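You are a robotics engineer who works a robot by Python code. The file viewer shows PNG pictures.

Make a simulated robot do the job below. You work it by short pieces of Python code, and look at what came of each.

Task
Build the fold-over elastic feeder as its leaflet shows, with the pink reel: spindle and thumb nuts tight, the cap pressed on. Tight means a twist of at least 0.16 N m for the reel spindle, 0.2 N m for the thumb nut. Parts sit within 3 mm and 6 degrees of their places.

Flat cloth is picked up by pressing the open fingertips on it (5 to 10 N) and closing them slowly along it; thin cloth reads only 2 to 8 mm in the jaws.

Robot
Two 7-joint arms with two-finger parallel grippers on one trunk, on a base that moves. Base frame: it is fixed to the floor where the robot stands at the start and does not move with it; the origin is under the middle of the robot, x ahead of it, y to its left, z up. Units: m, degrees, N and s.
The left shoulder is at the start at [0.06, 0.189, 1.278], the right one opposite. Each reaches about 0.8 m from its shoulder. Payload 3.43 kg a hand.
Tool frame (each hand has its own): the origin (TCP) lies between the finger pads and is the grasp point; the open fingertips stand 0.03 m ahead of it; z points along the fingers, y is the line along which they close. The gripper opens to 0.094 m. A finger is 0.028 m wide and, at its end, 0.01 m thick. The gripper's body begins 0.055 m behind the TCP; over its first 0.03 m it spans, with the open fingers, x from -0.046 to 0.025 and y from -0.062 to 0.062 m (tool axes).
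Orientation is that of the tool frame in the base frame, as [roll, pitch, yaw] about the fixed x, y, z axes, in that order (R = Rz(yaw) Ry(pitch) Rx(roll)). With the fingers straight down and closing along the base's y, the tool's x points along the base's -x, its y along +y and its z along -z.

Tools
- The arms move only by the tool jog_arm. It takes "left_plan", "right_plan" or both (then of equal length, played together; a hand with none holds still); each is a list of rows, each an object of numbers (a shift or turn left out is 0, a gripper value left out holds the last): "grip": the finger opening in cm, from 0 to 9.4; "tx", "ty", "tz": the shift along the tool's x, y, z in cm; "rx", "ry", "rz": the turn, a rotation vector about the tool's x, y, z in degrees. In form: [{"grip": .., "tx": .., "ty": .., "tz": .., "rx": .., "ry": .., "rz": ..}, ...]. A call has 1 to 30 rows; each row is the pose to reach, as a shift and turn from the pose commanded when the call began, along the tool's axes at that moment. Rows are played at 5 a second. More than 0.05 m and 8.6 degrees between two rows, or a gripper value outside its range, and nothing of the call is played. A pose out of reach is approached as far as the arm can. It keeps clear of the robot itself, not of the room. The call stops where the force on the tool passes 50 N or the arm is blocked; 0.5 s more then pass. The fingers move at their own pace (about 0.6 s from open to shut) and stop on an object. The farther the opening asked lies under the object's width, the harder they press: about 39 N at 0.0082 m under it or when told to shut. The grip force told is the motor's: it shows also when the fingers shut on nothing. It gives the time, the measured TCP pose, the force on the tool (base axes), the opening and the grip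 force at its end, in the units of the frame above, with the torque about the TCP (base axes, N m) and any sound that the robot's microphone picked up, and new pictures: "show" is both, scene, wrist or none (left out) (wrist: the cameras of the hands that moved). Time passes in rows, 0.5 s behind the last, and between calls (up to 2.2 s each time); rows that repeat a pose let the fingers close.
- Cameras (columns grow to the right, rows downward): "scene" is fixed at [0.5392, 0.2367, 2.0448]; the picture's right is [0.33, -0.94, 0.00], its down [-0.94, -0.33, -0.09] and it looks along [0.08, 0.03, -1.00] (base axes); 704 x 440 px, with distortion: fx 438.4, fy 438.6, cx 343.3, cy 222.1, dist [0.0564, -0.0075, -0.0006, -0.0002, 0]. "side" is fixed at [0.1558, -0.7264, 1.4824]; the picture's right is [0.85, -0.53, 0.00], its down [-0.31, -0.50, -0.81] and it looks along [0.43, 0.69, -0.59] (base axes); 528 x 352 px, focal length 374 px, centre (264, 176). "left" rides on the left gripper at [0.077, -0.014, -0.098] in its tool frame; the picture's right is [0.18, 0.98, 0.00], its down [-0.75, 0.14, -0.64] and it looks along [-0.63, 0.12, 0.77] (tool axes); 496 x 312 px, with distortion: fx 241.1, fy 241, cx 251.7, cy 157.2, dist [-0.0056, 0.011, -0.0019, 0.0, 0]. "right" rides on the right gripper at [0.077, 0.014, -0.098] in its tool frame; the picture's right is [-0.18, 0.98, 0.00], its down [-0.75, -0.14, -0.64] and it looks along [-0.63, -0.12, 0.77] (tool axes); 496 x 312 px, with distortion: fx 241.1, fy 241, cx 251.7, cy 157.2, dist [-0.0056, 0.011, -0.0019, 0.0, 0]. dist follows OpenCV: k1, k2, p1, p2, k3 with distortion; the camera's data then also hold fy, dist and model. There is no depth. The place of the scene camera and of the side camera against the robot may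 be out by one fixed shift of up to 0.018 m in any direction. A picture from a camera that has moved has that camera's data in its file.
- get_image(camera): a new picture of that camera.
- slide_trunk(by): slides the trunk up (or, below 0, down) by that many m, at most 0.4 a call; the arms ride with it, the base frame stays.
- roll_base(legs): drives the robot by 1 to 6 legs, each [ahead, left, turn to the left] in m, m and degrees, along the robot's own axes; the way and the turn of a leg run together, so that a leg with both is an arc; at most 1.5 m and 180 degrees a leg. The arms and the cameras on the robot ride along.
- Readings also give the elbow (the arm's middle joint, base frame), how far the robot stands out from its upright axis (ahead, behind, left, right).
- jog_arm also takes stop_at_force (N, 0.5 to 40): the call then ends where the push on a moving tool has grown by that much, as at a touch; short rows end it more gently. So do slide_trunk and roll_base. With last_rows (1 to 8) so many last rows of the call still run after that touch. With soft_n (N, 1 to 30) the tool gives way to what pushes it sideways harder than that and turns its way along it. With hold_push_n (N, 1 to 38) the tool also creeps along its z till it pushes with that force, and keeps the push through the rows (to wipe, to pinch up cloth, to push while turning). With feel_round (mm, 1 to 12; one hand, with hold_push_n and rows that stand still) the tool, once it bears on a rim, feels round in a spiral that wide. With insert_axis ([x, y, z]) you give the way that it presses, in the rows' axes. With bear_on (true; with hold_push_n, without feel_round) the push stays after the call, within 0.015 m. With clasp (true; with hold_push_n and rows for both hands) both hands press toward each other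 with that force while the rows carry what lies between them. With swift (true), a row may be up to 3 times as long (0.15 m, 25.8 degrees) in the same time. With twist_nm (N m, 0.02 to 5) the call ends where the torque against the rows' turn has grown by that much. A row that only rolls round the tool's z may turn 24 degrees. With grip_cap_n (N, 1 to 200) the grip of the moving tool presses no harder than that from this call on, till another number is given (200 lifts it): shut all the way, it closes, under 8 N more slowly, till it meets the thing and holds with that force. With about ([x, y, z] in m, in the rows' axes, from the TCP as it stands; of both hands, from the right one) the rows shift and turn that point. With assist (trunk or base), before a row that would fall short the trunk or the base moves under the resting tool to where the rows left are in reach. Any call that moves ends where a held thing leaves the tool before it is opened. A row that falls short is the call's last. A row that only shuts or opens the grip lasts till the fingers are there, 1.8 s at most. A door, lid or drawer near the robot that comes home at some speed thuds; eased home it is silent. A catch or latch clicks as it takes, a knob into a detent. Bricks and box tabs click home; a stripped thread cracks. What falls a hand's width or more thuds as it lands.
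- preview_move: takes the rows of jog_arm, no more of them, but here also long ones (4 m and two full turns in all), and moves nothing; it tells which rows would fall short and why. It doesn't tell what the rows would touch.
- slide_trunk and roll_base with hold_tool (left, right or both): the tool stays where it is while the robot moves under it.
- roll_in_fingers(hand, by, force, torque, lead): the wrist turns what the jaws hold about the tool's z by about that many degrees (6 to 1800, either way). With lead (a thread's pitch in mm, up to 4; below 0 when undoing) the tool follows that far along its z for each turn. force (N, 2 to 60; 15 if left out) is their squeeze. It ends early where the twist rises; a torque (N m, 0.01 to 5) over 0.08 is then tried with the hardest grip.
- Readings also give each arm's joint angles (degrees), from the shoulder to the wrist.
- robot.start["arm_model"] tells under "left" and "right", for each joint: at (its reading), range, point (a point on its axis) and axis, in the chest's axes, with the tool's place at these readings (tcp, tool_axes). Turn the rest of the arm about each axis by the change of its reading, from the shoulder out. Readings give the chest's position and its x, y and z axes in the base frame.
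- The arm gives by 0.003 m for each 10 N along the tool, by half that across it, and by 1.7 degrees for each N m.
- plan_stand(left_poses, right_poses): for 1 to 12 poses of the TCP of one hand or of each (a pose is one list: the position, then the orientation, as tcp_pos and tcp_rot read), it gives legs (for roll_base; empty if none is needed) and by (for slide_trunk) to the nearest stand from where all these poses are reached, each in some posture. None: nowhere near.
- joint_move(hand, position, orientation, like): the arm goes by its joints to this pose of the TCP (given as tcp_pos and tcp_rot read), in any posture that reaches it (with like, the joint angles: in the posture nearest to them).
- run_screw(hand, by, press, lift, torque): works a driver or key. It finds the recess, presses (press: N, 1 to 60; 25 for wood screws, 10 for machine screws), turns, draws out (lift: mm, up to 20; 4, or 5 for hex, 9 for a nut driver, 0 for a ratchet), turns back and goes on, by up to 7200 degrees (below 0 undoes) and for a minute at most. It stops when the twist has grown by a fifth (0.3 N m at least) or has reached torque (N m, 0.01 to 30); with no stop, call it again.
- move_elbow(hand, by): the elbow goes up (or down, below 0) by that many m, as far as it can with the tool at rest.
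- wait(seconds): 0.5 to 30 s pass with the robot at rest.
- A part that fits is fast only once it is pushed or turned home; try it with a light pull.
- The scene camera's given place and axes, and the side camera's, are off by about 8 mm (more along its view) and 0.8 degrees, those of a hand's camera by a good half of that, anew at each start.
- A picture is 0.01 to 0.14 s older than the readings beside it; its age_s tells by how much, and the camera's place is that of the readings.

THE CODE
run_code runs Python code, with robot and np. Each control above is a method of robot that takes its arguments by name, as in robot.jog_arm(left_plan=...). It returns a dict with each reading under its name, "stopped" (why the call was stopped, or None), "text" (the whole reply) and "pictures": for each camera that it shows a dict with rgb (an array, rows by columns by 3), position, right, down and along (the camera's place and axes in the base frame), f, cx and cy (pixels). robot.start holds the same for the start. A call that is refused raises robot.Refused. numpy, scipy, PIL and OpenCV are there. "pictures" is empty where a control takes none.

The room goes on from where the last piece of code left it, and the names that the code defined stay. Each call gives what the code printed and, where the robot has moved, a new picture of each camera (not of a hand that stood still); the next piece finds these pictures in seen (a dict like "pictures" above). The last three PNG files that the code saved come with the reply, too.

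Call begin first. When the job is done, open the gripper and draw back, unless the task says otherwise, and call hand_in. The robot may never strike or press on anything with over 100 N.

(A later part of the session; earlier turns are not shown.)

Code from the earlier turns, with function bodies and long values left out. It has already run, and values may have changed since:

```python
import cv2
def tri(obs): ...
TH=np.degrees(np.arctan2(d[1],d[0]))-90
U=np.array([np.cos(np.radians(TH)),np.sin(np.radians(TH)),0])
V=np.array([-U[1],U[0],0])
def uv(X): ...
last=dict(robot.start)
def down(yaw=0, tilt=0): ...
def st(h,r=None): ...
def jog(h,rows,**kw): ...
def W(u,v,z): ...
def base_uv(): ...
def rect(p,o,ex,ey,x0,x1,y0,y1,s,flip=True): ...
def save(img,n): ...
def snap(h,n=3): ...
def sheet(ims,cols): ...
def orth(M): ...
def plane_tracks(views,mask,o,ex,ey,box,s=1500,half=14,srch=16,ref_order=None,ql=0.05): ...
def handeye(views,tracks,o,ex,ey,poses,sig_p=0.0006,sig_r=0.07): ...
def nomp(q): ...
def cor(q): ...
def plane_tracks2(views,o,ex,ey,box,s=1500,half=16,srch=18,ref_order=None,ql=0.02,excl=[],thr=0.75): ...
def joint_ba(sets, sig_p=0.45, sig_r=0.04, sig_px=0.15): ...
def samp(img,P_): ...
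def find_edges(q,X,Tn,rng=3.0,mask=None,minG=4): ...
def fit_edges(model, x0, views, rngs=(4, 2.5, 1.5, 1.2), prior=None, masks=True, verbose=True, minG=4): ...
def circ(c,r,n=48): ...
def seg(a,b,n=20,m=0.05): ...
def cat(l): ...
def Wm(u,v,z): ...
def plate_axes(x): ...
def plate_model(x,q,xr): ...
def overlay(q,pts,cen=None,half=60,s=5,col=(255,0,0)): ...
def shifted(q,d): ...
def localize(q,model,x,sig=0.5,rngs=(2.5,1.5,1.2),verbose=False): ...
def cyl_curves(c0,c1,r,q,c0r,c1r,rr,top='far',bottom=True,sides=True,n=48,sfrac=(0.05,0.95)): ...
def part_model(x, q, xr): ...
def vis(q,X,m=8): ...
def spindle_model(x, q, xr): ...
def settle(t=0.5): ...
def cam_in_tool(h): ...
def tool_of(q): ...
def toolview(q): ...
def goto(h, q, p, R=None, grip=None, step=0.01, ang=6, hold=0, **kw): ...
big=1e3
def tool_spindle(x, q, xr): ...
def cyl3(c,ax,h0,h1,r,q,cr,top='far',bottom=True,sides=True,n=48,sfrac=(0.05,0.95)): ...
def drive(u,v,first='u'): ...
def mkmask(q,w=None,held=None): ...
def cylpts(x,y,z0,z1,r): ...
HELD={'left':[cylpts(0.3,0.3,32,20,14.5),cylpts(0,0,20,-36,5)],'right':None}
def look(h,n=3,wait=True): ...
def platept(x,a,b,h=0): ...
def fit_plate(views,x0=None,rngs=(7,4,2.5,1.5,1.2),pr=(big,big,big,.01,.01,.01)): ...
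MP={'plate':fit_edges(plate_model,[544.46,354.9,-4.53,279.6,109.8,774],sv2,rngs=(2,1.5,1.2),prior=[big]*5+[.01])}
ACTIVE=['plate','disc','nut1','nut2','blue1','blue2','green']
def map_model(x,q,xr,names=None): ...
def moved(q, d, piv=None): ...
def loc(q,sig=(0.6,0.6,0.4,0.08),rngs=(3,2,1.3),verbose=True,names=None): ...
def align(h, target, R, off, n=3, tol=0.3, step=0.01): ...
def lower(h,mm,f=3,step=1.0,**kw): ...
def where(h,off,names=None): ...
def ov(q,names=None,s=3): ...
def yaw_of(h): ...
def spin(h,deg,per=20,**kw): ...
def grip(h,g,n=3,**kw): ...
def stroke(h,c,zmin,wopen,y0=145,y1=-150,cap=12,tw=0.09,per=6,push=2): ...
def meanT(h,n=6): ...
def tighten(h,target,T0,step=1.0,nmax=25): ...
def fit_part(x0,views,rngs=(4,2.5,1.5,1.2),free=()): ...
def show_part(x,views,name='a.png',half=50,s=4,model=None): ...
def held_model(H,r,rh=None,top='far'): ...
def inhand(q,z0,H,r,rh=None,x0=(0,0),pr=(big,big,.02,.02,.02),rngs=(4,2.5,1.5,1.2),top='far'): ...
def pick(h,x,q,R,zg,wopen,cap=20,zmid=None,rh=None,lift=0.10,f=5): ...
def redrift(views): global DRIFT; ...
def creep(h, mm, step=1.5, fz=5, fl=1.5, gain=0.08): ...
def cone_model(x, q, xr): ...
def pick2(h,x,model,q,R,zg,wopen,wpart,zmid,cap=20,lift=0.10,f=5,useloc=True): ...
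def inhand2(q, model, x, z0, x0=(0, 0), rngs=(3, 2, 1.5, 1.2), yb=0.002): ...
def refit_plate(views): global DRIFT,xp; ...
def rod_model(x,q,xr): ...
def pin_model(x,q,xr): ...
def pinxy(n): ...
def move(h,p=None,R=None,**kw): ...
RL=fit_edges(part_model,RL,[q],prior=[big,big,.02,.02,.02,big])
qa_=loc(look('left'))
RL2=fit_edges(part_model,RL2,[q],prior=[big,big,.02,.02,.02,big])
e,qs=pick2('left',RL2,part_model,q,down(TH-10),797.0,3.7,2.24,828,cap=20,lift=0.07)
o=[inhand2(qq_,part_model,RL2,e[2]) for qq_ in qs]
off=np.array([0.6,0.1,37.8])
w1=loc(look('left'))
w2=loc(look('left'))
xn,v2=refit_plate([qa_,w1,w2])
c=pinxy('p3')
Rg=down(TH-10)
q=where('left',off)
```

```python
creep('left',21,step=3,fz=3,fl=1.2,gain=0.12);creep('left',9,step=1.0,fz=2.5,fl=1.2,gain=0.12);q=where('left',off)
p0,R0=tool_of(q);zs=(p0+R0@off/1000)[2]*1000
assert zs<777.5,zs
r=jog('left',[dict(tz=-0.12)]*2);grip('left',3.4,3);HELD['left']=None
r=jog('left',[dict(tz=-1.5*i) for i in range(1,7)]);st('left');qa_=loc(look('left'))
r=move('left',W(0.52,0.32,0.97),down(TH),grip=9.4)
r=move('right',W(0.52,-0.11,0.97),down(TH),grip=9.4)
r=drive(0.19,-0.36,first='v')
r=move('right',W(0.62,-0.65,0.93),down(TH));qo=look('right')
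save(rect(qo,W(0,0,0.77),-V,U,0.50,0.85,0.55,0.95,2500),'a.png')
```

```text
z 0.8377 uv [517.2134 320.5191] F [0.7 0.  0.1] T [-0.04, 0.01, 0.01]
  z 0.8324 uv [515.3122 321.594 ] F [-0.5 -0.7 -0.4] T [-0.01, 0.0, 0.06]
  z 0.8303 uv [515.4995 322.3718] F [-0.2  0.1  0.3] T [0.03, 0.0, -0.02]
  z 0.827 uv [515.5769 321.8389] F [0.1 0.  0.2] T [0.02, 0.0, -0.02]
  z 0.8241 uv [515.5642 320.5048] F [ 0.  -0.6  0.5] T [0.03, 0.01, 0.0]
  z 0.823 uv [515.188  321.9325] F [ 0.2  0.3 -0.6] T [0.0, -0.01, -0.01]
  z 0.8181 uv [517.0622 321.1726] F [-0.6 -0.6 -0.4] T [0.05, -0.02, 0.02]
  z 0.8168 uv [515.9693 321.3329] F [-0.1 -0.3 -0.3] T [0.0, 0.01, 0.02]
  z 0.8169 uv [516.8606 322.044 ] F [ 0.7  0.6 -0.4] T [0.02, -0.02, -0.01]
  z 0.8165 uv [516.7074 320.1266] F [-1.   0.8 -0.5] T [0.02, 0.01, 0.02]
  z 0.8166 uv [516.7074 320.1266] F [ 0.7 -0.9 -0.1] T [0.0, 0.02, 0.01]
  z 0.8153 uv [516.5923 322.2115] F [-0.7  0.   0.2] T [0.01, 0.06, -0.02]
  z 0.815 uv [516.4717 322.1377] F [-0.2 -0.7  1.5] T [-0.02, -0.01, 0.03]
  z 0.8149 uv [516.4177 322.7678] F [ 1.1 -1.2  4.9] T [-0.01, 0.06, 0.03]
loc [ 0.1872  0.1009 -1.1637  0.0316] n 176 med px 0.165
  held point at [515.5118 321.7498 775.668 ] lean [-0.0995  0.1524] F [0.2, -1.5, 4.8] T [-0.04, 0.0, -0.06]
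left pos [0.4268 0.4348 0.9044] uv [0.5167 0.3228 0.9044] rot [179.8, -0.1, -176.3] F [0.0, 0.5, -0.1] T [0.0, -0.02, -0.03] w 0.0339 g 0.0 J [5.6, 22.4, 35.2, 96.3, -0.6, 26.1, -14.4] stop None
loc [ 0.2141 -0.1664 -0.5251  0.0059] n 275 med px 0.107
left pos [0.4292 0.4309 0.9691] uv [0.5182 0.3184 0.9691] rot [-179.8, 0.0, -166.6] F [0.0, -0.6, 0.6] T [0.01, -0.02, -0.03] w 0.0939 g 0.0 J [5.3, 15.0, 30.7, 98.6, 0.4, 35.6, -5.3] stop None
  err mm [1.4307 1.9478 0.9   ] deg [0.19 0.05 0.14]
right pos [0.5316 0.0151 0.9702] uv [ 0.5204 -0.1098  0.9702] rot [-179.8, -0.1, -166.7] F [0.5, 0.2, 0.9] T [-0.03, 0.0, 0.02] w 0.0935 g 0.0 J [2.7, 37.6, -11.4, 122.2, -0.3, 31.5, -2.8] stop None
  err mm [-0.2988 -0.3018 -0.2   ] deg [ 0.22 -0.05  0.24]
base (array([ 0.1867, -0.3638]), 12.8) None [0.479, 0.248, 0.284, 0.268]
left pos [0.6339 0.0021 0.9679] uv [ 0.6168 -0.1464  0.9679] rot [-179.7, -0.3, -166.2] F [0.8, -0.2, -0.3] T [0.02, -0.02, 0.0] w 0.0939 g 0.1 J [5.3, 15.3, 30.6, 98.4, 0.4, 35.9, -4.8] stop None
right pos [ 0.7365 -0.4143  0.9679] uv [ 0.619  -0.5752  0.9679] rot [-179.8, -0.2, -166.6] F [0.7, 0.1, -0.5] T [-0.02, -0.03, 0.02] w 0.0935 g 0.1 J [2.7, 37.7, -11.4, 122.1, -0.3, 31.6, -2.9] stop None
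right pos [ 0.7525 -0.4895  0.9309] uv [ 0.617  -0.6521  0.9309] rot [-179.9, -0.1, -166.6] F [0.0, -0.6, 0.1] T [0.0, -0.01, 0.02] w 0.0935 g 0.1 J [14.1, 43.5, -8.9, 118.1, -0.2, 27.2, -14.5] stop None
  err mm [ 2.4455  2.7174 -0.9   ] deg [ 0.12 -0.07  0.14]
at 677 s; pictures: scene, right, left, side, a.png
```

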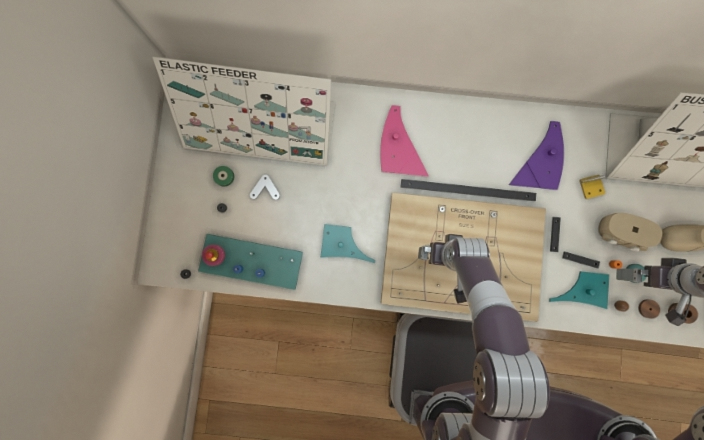

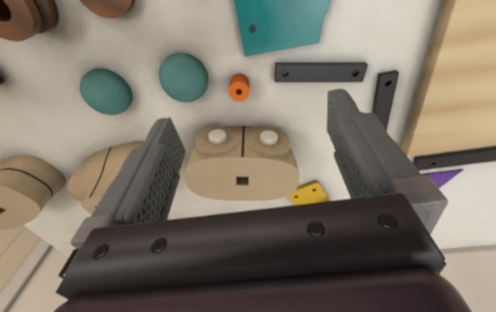

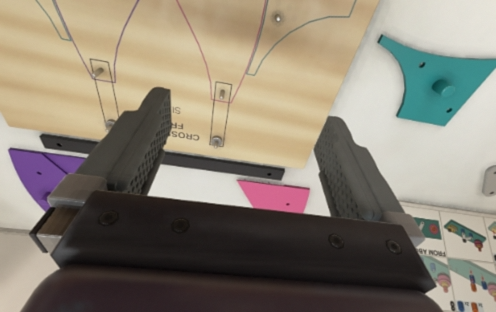

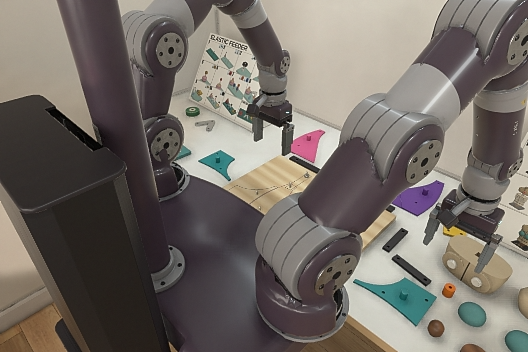

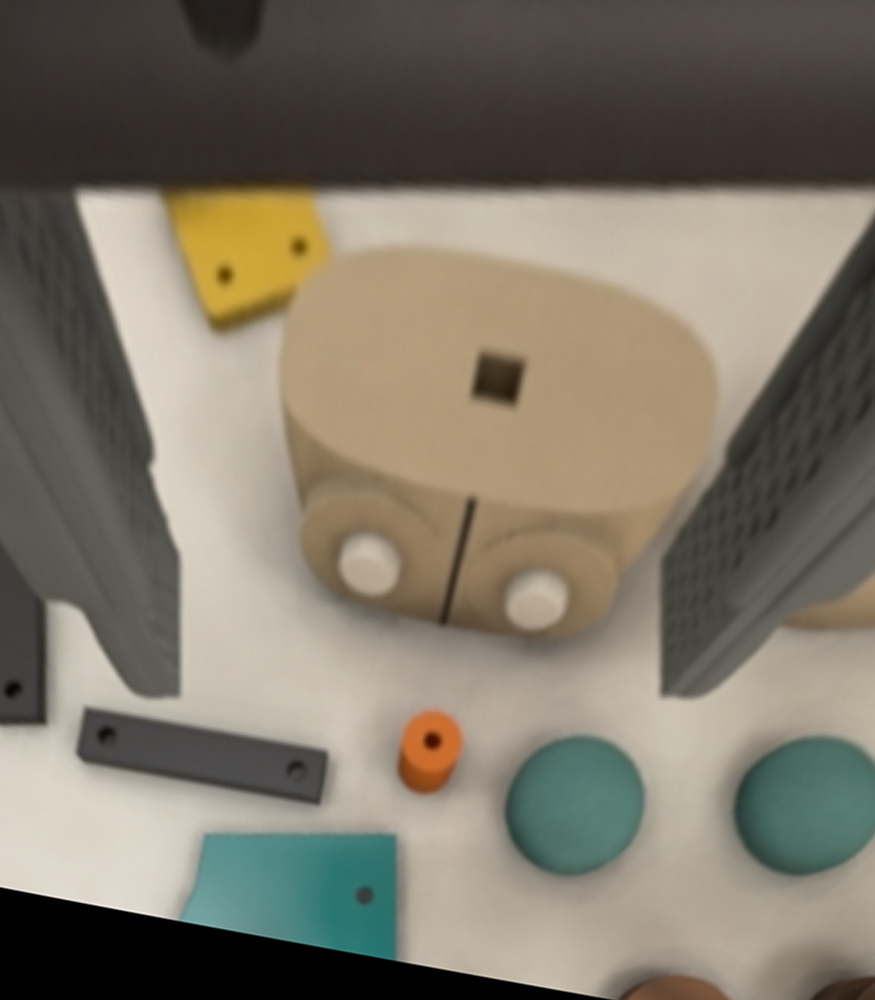

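```python
ov_=[qo]
for u,v,z,yaw in [(0.635,-0.655,0.91,-45),(0.645,-0.655,0.89,-90)]:
    r=move('right',W(u,v,z),down(TH+yaw),grip=6.0,ang=8);ov_.append(look('right'))
OR=fit_edges(part_model,[646,-671,759.7,783.7,11.3,3.3],ov_,rngs=(6,4,2.5,1.5,1.2),prior=[big,big,big,big,big,.1])
show_part(OR,ov_,half=30,s=6)
save(sheet([cv2.resize(q['rgb'],None,fx=1.8,fy=1.8,interpolation=cv2.INTER_CUBIC) for q in ov_],2),'b.png')
```

```text
right pos [ 0.7709 -0.4875  0.9101] uv [ 0.6353 -0.6544  0.9101] rot [179.6, 0.1, 148.7] F [0.4, -1.0, 0.2] T [0.03, 0.0, -0.01] w 0.0597 g 0.0 J [13.8, 47.3, -7.3, 112.9, 0.7, 26.8, 29.9] stop None
  err mm [-0.2008 -0.6318 -0.1   ] deg [-0.29  0.29 -0.16]
right pos [ 0.7812 -0.485   0.8899] uv [ 0.6459 -0.6544  0.8899] rot [-179.8, -0.2, 103.2] F [-0.2, 0.1, 0.5] T [-0.01, 0.0, 0.0] w 0.0597 g 0.1 J [13.5, 50.7, -5.7, 108.4, 0.4, 26.8, 75.9] stop None
  err mm [-0.7787 -0.7907  0.1   ] deg [-0.15 -0.24  0.34]
fit [ 648.7477 -671.4111  758.0992  781.6028   11.3845    3.1917] n [88, 88, 88] med px 0.123
at 681 s; pictures: scene, right, side, a.png, b.png
```

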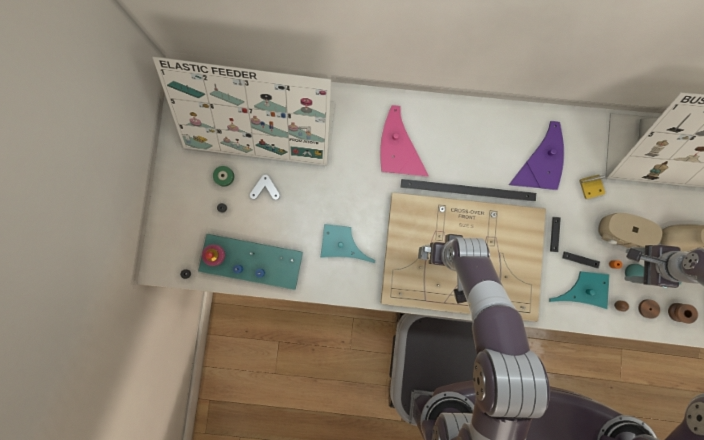

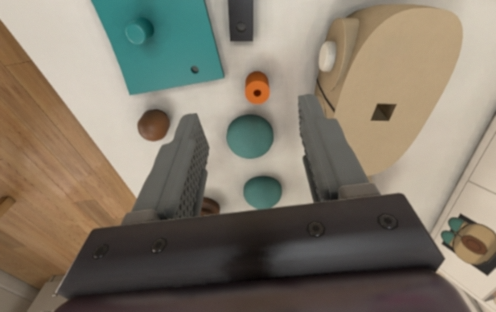

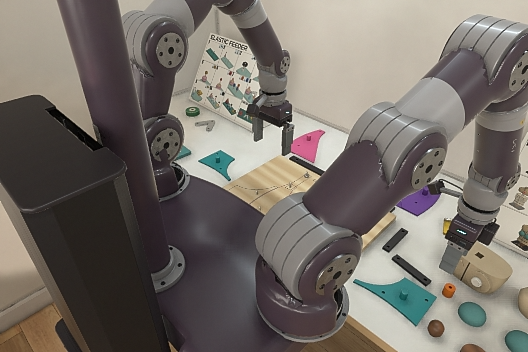

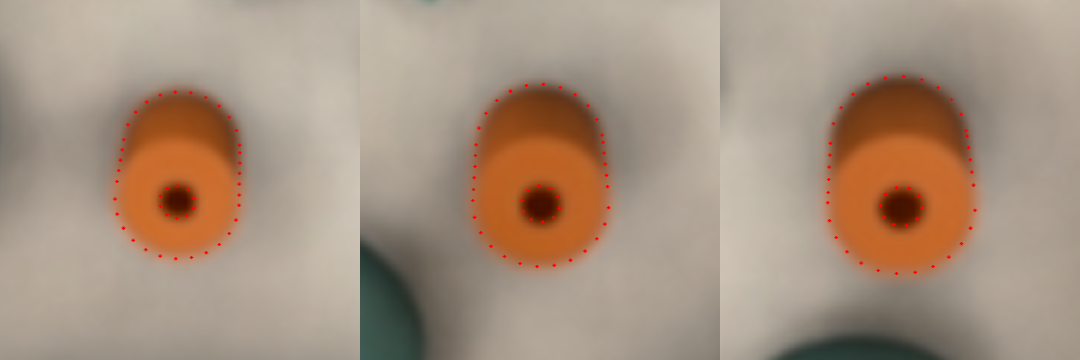

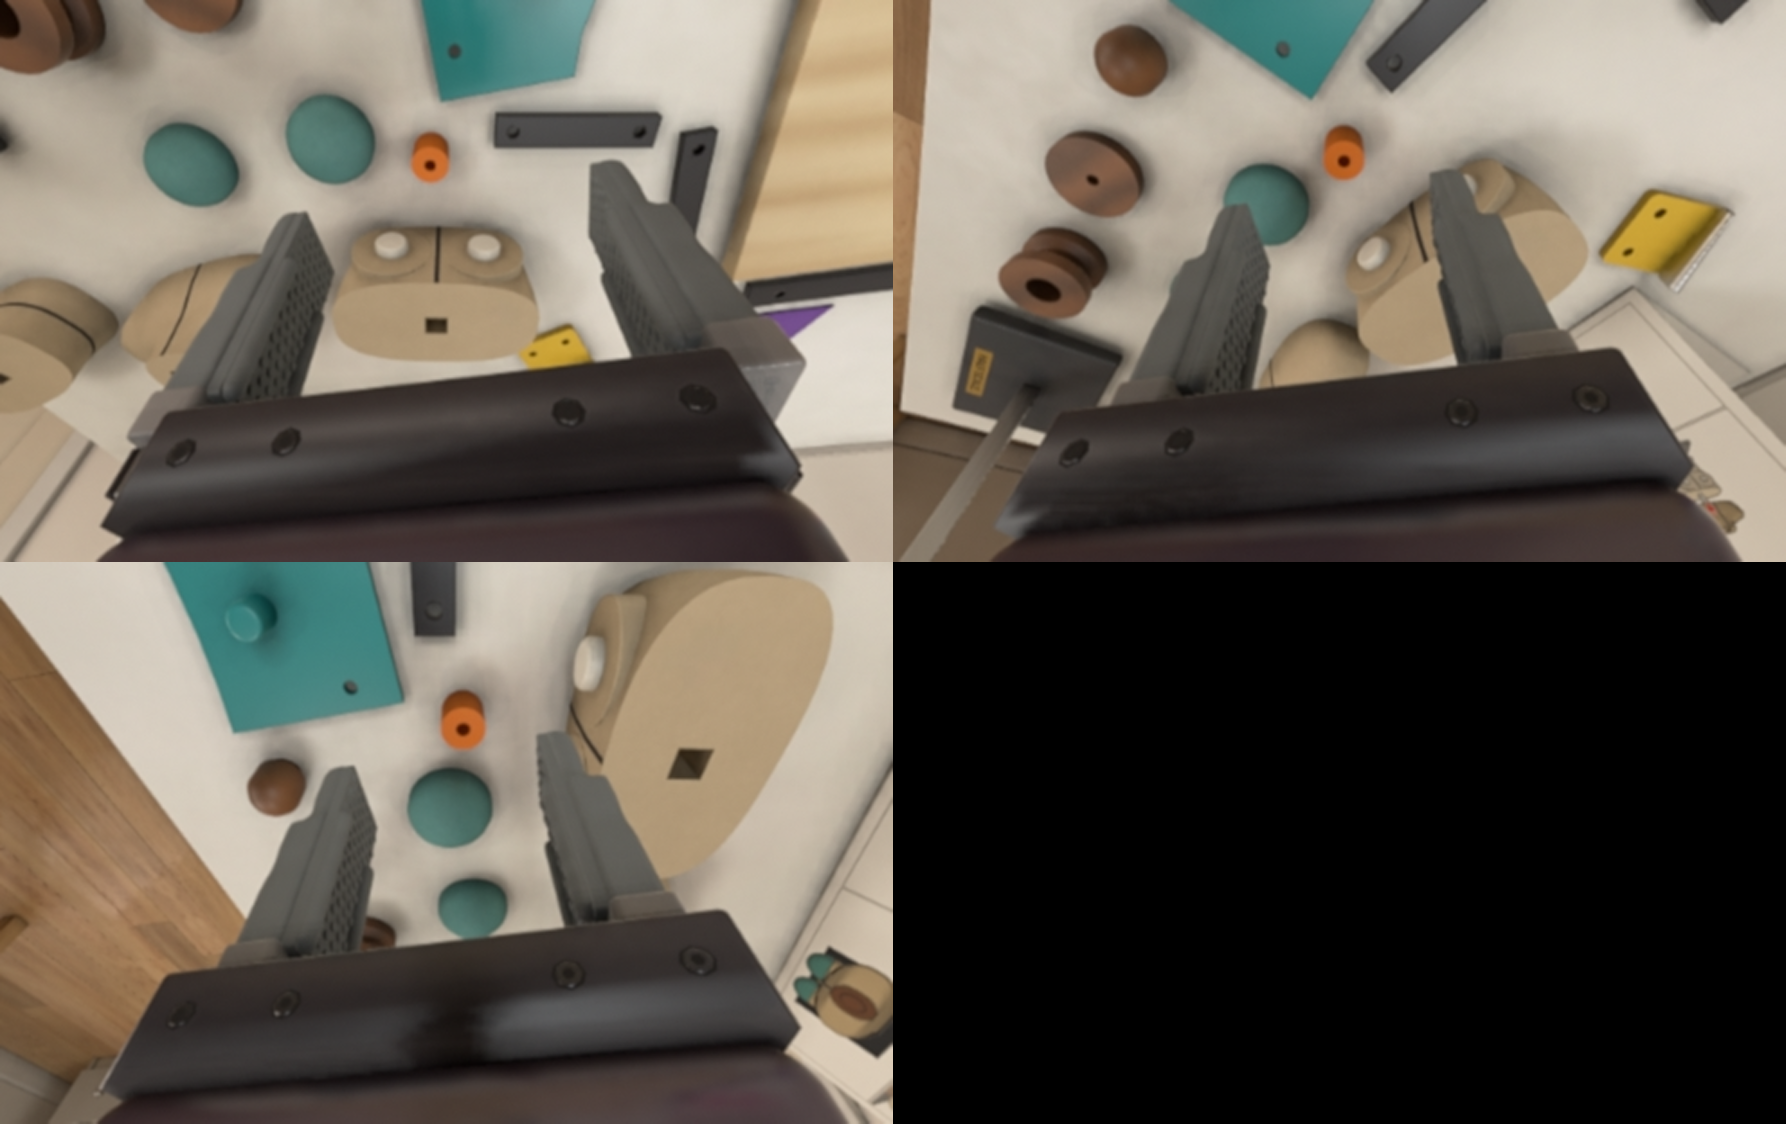

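```python
X,e_=tri([(ov_[0],436/1.8,325/1.8),(ov_[2],690/1.8,(764-562)/1.8)]);print('bust top',uv(X),e_)
X,e_=tri([(ov_[0],484/1.8,247/1.8),(ov_[2],586/1.8,(663-562)/1.8)]);print('peg',uv(X),e_)
X2,e_=tri([(ov_[0],391/1.8,246/1.8),(ov_[1],(1372-893)/1.8,253/1.8)]);print('peg2',uv(X2),e_)
OR=fit_edges(part_model,[OR[0],OR[1],759.3,783.2,11.35,3.2],ov_,rngs=(2.5,1.5,1.2),prior=[big,big,.02,.02,.02,.02])
assert uv(X)[0]>OR[0]/1000+0.040
e,qs=pick2('right',OR,part_model,ov_[-1],down(TH-90),797.0,3.3,2.24,830,cap=20,lift=0.13,useloc=False)
o=[inhand2(qq_,part_model,OR,e[2]) for qq_ in qs];save(sheet([a[1] for a in o],3),'a.png');off=o[-1][0]+[0,0,0.6];print(off)
```

```text
bust top [ 0.7465 -0.6866  0.8224] [0.0005, 0.0005]
peg [ 0.7084 -0.6461  0.7921] [0.0, 0.0]
peg2 [ 0.6955 -0.7073  0.7929] [0.0001, 0.0001]
fit [ 648.5657 -671.0683  759.2934  782.8482   11.3369    3.1958] n [88, 88, 88] med px 0.171
fit [ 648.9629 -670.7733  759.2897  782.8545   11.3793    3.2234] n [88] med px 0.071
tool [ 0.6482 -0.6692  0.8303]
right pos [ 0.7885 -0.5009  0.7971] uv [ 0.6493 -0.6716  0.7971] rot [180.0, 0.1, 103.6] F [0.6, -0.7, -0.5] T [-0.06, -0.01, 0.0] w 0.0325 g 0.1 J [15.5, 64.1, -1.9, 99.1, -0.3, 18.6, 74.1] stop None
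fit [ 648.352  -672.161   759.2839  782.8652   11.5441    3.3428] n [76] med px 0.19
part in tool [-0.4776 -1.0599 37.0717]
fit [ 648.7655 -671.3905  759.2869  782.8598   11.4146    3.344 ] n [80] med px 0.125
part in tool [ 0.8873  0.1018 36.1954]
right pos [ 0.788  -0.5018  0.7969] uv [ 0.6486 -0.6723  0.7969] rot [-179.7, -0.2, 103.8] F [-0.3, -0.2, 1.0] T [-0.01, 0.04, 0.0] w 0.0212 g 19.5 J [15.8, 64.1, -2.0, 98.9, 0.3, 19.1, 73.2] stop None
right pos [ 0.7881 -0.5023  0.9347] uv [ 0.6486 -0.6728  0.9347] rot [-179.7, -0.2, 103.8] F [-0.1, 0.1, 0.0] T [0.0, 0.03, -0.01] w 0.0212 g 19.5 J [15.9, 45.2, -5.5, 106.8, 0.2, 33.7, 73.2] stop None
fit [ -0.9708   0.0667 759.2883 782.8577  11.4063   3.3563] n [88] med px 0.112
fit [ -0.507    0.013  759.2864 782.8603  11.3768   3.3948] n [55] med px 0.196
fit [ -0.462    0.0066 759.287  782.8593  11.3681   3.3668] n [55] med px 0.151
[ 0.462   0.0066 36.7954]
at 695 s; pictures: scene, right, side, a.png
```

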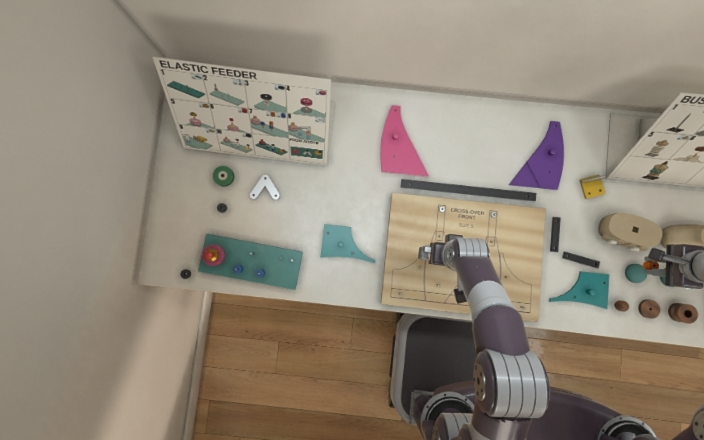

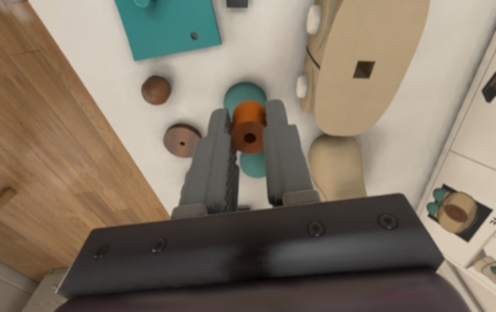

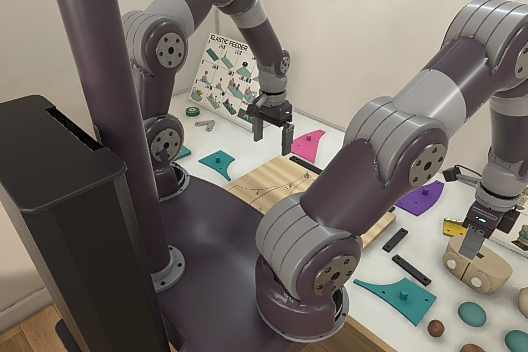

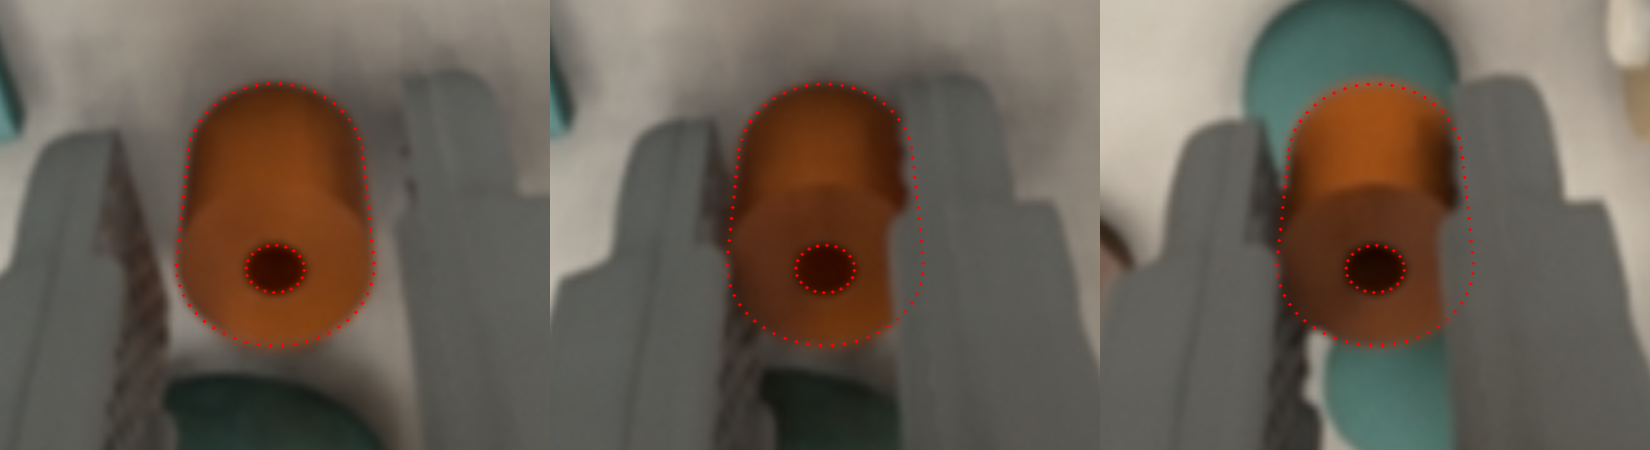

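```python
offO=np.array([0.3,0.0,37.2]);HELD['right']=[cylpts(0.4,0,38,13,11.5)]
r=move('right',W(0.61,-0.55,0.95),down(TH+10),ang=8)
(bu,bv),hd=base_uv()
r=move('left',W(bu+0.40,bv+0.32,1.0),down(TH+20))
r=drive(0.12,0.22,first='u')
rv=[]
for u,v,z,yaw in [(0.56,0.27,0.92,45),(0.56,0.33,0.90,10)]:
    r=move('right',W(u,v,z),down(TH+yaw));rv.append(loc(look('right')))
save(ov(rv[-1]),'a.png')
```

```text
right pos [ 0.7221 -0.3911  0.9493] uv [ 0.6105 -0.5493  0.9493] rot [179.8, 0.0, -156.7] F [0.8, 0.1, -0.5] T [0.0, 0.0, 0.0] w 0.0212 g 19.2 J [-1.3, 34.2, -0.3, 118.3, 0.5, 27.8, -9.5] stop None
  err mm [-0.2883 -0.8029  0.7   ] deg [-0.18 -0.08  0.24]
left pos [0.5802 0.0941 0.9984] uv [ 0.5861 -0.0444  0.9984] rot [180.0, 0.1, -146.6] F [0.3, 0.6, -0.3] T [-0.03, -0.03, 0.0] w 0.0939 g 0.1 J [21.9, 11.4, 28.6, 99.9, 0.0, 40.0, -1.6] stop None
  err mm [0.3657 0.5537 1.6   ] deg [-0.06  0.08  0.14]
base (array([0.116 , 0.2237]), 13.7) None [0.473, 0.253, 0.386, 0.257]
left pos [0.3688 0.6526 1.0006] uv [0.5113 0.5481 1.0006] rot [180.0, -0.1, -146.2] F [-0.3, -0.2, -0.3] T [0.02, -0.01, -0.01] w 0.0939 g 0.0 J [22.0, 11.4, 28.6, 99.9, 0.2, 40.0, -1.8] stop None
right pos [0.516  0.1697 0.9486] uv [0.5414 0.0442 0.9486] rot [-179.9, 0.0, -156.2] F [-0.9, -0.9, -0.8] T [0.02, 0.0, -0.03] w 0.0212 g 19.4 J [-1.5, 34.1, -0.3, 118.4, -0.2, 27.6, -8.4] stop None
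right pos [0.4794 0.3955 0.924 ] uv [0.5587 0.2723 0.924 ] rot [179.9, 0.1, -121.5] F [0.0, -0.3, 0.2] T [-0.03, 0.02, 0.0] w 0.0212 g 19.7 J [-31.6, 48.5, -2.0, 96.5, 0.2, 36.9, -13.5] stop None
  err mm [ 1.8249 -1.898  -4.    ] deg [-0.14 -0.03  0.04]
loc [ 1.302  -0.242  -0.2977 -0.0315] n 269 med px 0.151
right pos [0.4676 0.4509 0.8982] uv [0.5602 0.3289 0.8982] rot [-179.9, 0.0, -156.7] F [1.0, -0.3, 0.7] T [0.01, -0.03, 0.01] w 0.0212 g 19.6 J [-37.3, 56.4, -2.6, 86.3, -0.1, 39.8, 27.6] stop None
  err mm [-0.4221  1.0345  1.8   ] deg [0.09 0.04 0.24]
loc [ 0.7169  0.3003  0.0655 -0.0427] n 256 med px 0.134
at 709 s; pictures: scene, right, left, side, a.png
```

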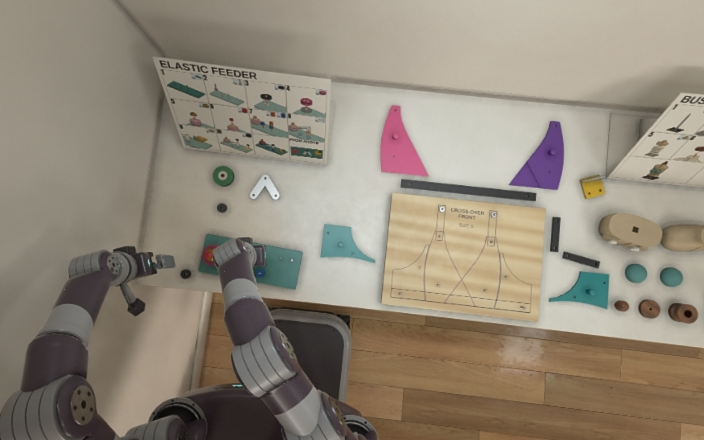

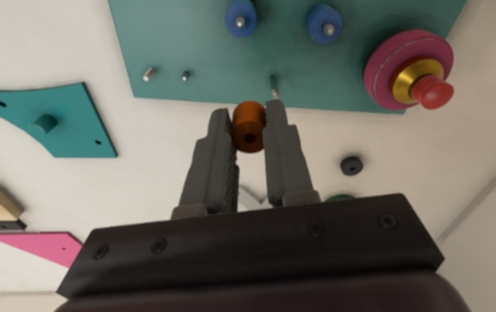

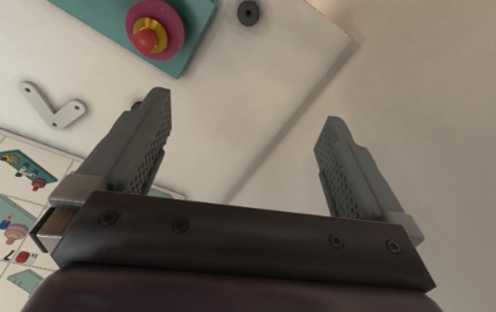

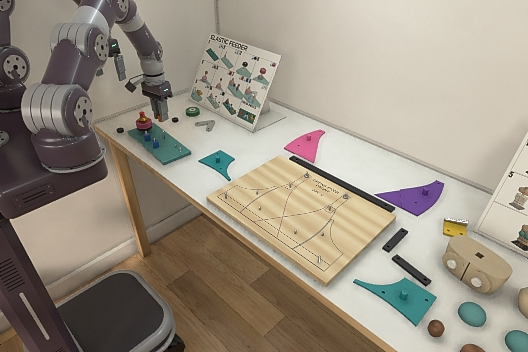

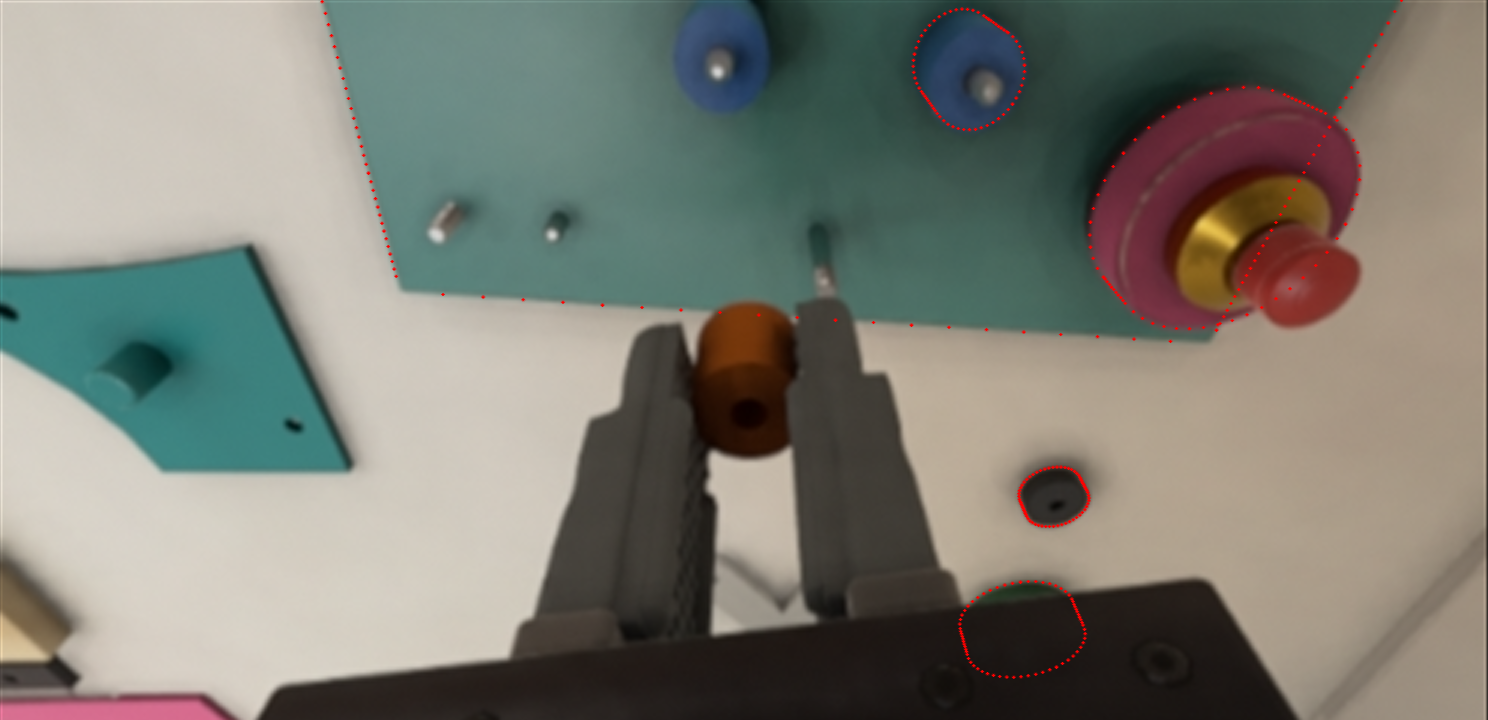

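```python
c=pinxy('p1');Rg=down(TH+10);print(c)
pp=fit_edges(pin_model,[c[0],c[1],814.2,2.9],rv,rngs=(2,1.5,1.2),prior=[big,big,.02,.02])
r=move('right',Wm(c[0],c[1],875),Rg,step=0.02)
q=align('right',Wm(c[0],c[1],818),Rg,offO,n=6)
creep('right',12,step=1.2,fz=3,fl=1.2,gain=0.12);q=where('right',offO)
```

```text
[568.2425 349.2399]
fit [568.0711 349.3189 814.1991   2.8971] n [21, 36] med px 0.169
right pos [0.4711 0.4732 0.8743] uv [0.5688 0.3498 0.8743] rot [-179.8, -0.1, -156.6] F [-0.6, 0.0, -0.8] T [0.02, -0.01, -0.01] w 0.0212 g 19.2 J [-38.6, 62.6, -3.4, 79.0, -0.1, 41.5, 28.9] stop None
  err mm [-0.4131 -0.6306  0.7   ] deg [ 0.22 -0.01  0.14]
loc [ 0.2032  0.127  -0.6373  0.0269] n 202 med px 0.16
  off by (uv mm) [ -0.5698  -0.045  -18.3931] deg [0.0051 0.0957 0.1135]
loc [ 0.7117  0.0916 -0.5062 -0.0106] n 212 med px 0.182
  off by (uv mm) [ 0.2924  1.5891 -0.5658] deg [ 0.0806  0.0693 -0.4312]
loc [ 0.6975  0.3809 -0.5616  0.0233] n 211 med px 0.153
  off by (uv mm) [-0.4379 -0.2459  0.4286] deg [0.1265 0.0498 0.0807]
loc [ 0.2343  0.2895 -0.7052  0.0957] n 215 med px 0.19
  off by (uv mm) [ 0.5976 -0.0056  0.579 ] deg [-0.2441 -0.1954  0.0878]
loc [-0.2752  0.261  -0.6649  0.0664] n 211 med px 0.165
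  off by (uv mm) [-0.4256  0.0305 -0.3957] deg [-0.2321 -0.1664  0.1004]
loc [-0.2096  0.407  -0.44    0.0482] n 209 med px 0.148
  off by (uv mm) [-0.5219  0.3642  0.6319] deg [0.0898 0.4085 0.0737]
loc [ 0.8672  0.4851 -0.935   0.0444] n 210 med px 0.192
  off by (uv mm) [-0.1514 -0.9731  0.5434] deg [ 0.3967 -0.0692  0.0883]
  z 0.8541 uv [569.3481 349.9308] F [-0.2 -0.9  0.3] T [0.02, 0.0, -0.02]
  z 0.8538 uv [568.3092 349.461 ] F [ 0.2 -0.2  0.7] T [0.02, -0.03, 0.02]
  z 0.8528 uv [569.1302 349.8804] F [ 0.2 -1.   0.1] T [-0.05, -0.02, 0.03]
  z 0.8508 uv [568.4028 349.8499] F [ 0.4 -0.1  0.9] T [0.01, -0.01, -0.02]
  z 0.8506 uv [568.2084 349.8967] F [ 2.7 -1.5  2.8] T [-0.08, -0.1, 0.03]
  z 0.8482 uv [569.2239 350.2693] F [ 1.6  0.7 -0.3] T [0.02, -0.02, 0.0]
  z 0.8471 uv [569.2616 348.7174] F [ 0.4 -0.2 -0.1] T [0.01, 0.04, -0.02]
  z 0.8461 uv [567.9132 350.3792] F [1.  0.  0.5] T [0.05, 0.01, -0.01]
  z 0.8462 uv [567.9132 350.3792] F [0.6 0.9 0.1] T [0.03, 0.0, 0.0]
  z 0.8446 uv [569.2274 349.857 ] F [0.1 0.5 0.2] T [0.02, 0.0, 0.02]
loc [-0.3225 -0.7986 -0.8481  0.0436] n 203 med px 0.175
  held point at [568.1106 349.0095 806.2686] lean [-0.04   -0.3161] F [0.0, -0.3, -0.2] T [-0.01, 0.01, 0.0]
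at 724 s; pictures: scene, right, side
```

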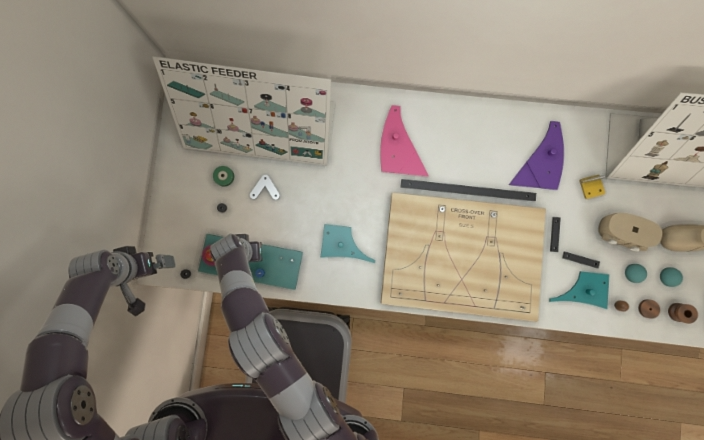

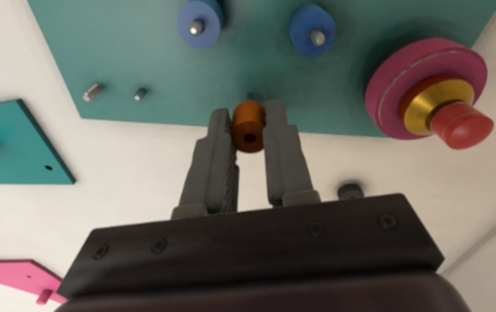

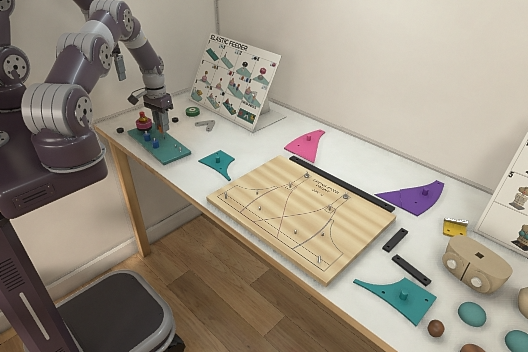

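```python
q=where('right',offO);st('right');st('left')
p0,R0=tool_of(q);zs=(p0+R0@offO/1000)[2]*1000
assert 804<zs<809,zs
creep('right',24,step=3,fz=3,fl=1.2,gain=0.12);creep('right',10,step=1.0,fz=2.5,fl=1.2,gain=0.12);q=where('right',offO)
```

```text
loc [-0.329  -0.8092 -0.838   0.0439] n 200 med px 0.149
  held point at [568.1018 349.0008 806.2788] lean [-0.04   -0.3161] F [0.2, 0.6, -0.5] T [0.0, 0.02, -0.01]
right pos [0.4714 0.4734 0.8447] uv [0.5691 0.3499 0.8447] rot [-179.7, -0.2, -156.6] F [0.2, 0.6, -0.5] T [0.0, 0.02, -0.01] w 0.0212 g 19.5 J [-38.7, 66.3, -2.3, 76.6, -0.2, 39.6, 29.0] stop None
left pos [0.3694 0.6539 0.9987] uv [0.5122 0.5492 0.9987] rot [-180.0, 0.0, -145.9] F [0.5, 0.3, 0.1] T [0.01, -0.01, 0.0] w 0.0939 g 0.0 J [21.9, 11.3, 28.6, 100.0, 0.1, 40.0, -1.7] stop None
  z 0.842 uv [568.6044 348.9785] F [-0.3  0.   3.8] T [-0.01, 0.0, -0.04]
  z 0.8398 uv [568.0211 349.1189] F [ 0.7  0.4 -0.8] T [-0.02, 0.0, -0.03]
  z 0.8393 uv [568.3326 349.5582] F [ 0.3  0.2 -0.6] T [0.0, -0.02, -0.04]
  z 0.8382 uv [567.5116 349.1388] F [ 0.1  0.  -0.8] T [0.06, -0.01, -0.02]
  z 0.8375 uv [568.6711 349.6824] F [0.3 0.2 0. ] T [0.0, -0.01, -0.03]
  z 0.8366 uv [568.2191 348.6598] F [0.7 0.6 0.7] T [0.03, 0.0, 0.02]
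  z 0.8361 uv [568.0211 349.1189] F [3.2 0.2 1.3] T [0.03, -0.11, 0.0]
  z 0.8347 uv [568.9052 350.6546] F [0.7 0.3 0.8] T [-0.03, -0.03, 0.04]
  z 0.8328 uv [567.7925 350.3054] F [ 1.  -0.4  0.3] T [-0.04, -0.04, -0.02]
  z 0.831 uv [568.6207 349.9003] F [ 0.8 -0.4 -1.4] T [0.01, 0.0, -0.03]
  z 0.8299 uv [570.3004 349.1872] F [-0.5  0.1  0.4] T [0.02, -0.02, 0.0]
loc [-1.2404  0.2747 -0.8096 -0.0006] n 165 med px 0.182
  held point at [568.2574 349.0628 792.4102] lean [-0.1178 -0.3549] F [-0.1, 0.5, 0.2] T [0.03, -0.02, -0.01]
at 733 s; pictures: scene, right, side
```

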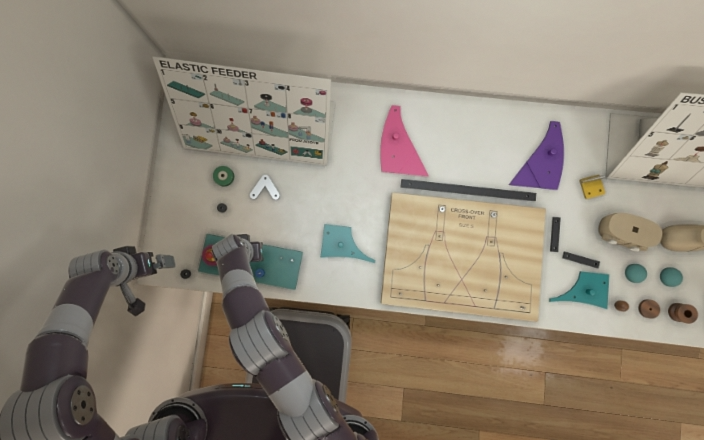

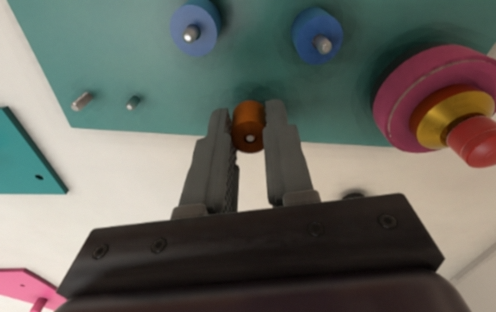

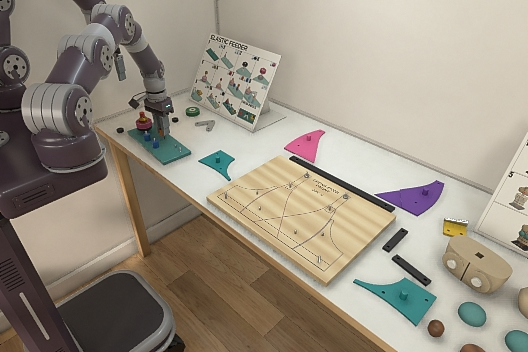

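```python
def seat(h,off,zseat,fz=3):
    for k in range(5):
        q=where(h,off);p0,R0=tool_of(q);zs=(p0+R0@np.array(off)/1000)[2]*1000
        if zs-zseat>6: creep(h,2.5*np.floor((zs-zseat-3)/2.5),step=2.5,fz=5,fl=1.2,gain=0.12)
        elif last[h+'_wrist_force'][2]>2 and zs-zseat<1.5: return True,q
        else: creep(h,8,step=1.0,fz=fz,fl=1.2,gain=0.12)
    return False,q
ok,q=seat('right',offO,775.6);assert ok
r=jog('right',[dict(tz=-0.12)]*2);grip('right',3.3,3);HELD['right']=None
r=jog('right',[dict(tz=-1.5*i) for i in range(1,7)]);st('right');qr=loc(look('right'))
r=move('right',W(0.54,0.06,0.96),down(TH+10),grip=9.4)
```

```text
loc [-1.2561  0.2776 -0.8312 -0.0043] n 161 med px 0.169
  held point at [568.2445 349.0676 792.4397] lean [-0.1169 -0.3547] F [0.1, 0.1, -0.6] T [0.02, -0.02, 0.0]
  z 0.8283 uv [569.1806 349.6626] F [1.7 0.3 0.8] T [0.0, -0.04, 0.01]
  z 0.8257 uv [569.8143 349.3043] F [ 1.5 -1.6  1. ] T [0.01, -0.02, -0.03]
  z 0.8231 uv [568.3255 350.3828] F [0.4 0.9 0.1] T [0.01, 0.0, -0.01]
  z 0.8202 uv [569.8413 348.9892] F [ 0.3 -0.3 -1.4] T [-0.01, 0.02, 0.01]
  z 0.8183 uv [569.854  350.3233] F [0.9 0.8 0.6] T [0.02, 0.0, -0.02]
loc [ 0.1794  0.1103 -1.4579  0.0579] n 144 med px 0.146
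  held point at [569.6206 348.9382 779.3581] lean [-0.1619 -0.398 ] F [-0.5, -0.7, -0.2] T [0.02, 0.01, -0.01]
  z 0.8165 uv [569.3084 348.9118] F [-0.2  0.7 -0.5] T [0.04, 0.01, 0.01]
  z 0.8154 uv [569.2544 349.5419] F [-1.   0.8 -1.2] T [0.0, 0.02, -0.04]
  z 0.8146 uv [569.5695 349.5689] F [-0.3  0.1  0. ] T [-0.04, 0.01, 0.0]
  z 0.8147 uv [568.3219 350.7951] F [-0.3 -0.1 -0.1] T [0.02, 0.0, -0.04]
  z 0.8127 uv [569.8108 349.7165] F [ 0.5  1.  -0.5] T [0.02, -0.02, -0.04]
  z 0.8134 uv [567.8231 349.578 ] F [-0.3 -0.1  1.1] T [-0.02, 0.04, 0.02]
  z 0.8134 uv [567.7727 349.7959] F [ 0.2 -1.   3.1] T [-0.04, -0.01, -0.01]
loc [ 0.5345  0.2135 -1.012   0.0585] n 141 med px 0.175
  held point at [568.381  349.435  774.3941] lean [-0.1676 -0.4047] F [0.4, -1.4, 1.9] T [-0.04, -0.03, 0.02]
  z 0.8133 uv [567.7961 349.8931] F [-0.9 -0.8  4.6] T [-0.02, 0.08, -0.01]
loc [ 0.6108  0.0649 -1.5028 -0.0274] n 140 med px 0.143
  held point at [568.4541 349.513  774.3032] lean [-0.231  -0.3325] F [-0.5, -0.8, 4.4] T [-0.03, 0.06, -0.01]
right pos [0.4722 0.4746 0.9   ] uv [0.5702 0.3509 0.9   ] rot [-179.9, -0.4, -155.9] F [-0.2, -0.5, 1.7] T [-0.02, 0.0, 0.02] w 0.0333 g 0.0 J [-38.7, 59.5, -3.0, 78.6, -0.1, 45.2, 28.4] stop None
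loc [ 0.2758 -0.4659  0.7168 -0.1279] n 183 med px 0.129
right pos [0.5105 0.181  0.9601] uv [0.5387 0.0565 0.9601] rot [179.9, -0.2, -156.6] F [-0.5, -0.1, -0.9] T [-0.04, 0.04, 0.01] w 0.094 g 0.0 J [-3.2, 28.6, 7.1, 114.5, 0.3, 29.9, -6.9] stop None
  err mm [ 0.4454  3.7559 -0.1   ] deg [-0.01 -0.22  0.14]
at 751 s; pictures: scene, right, side
```

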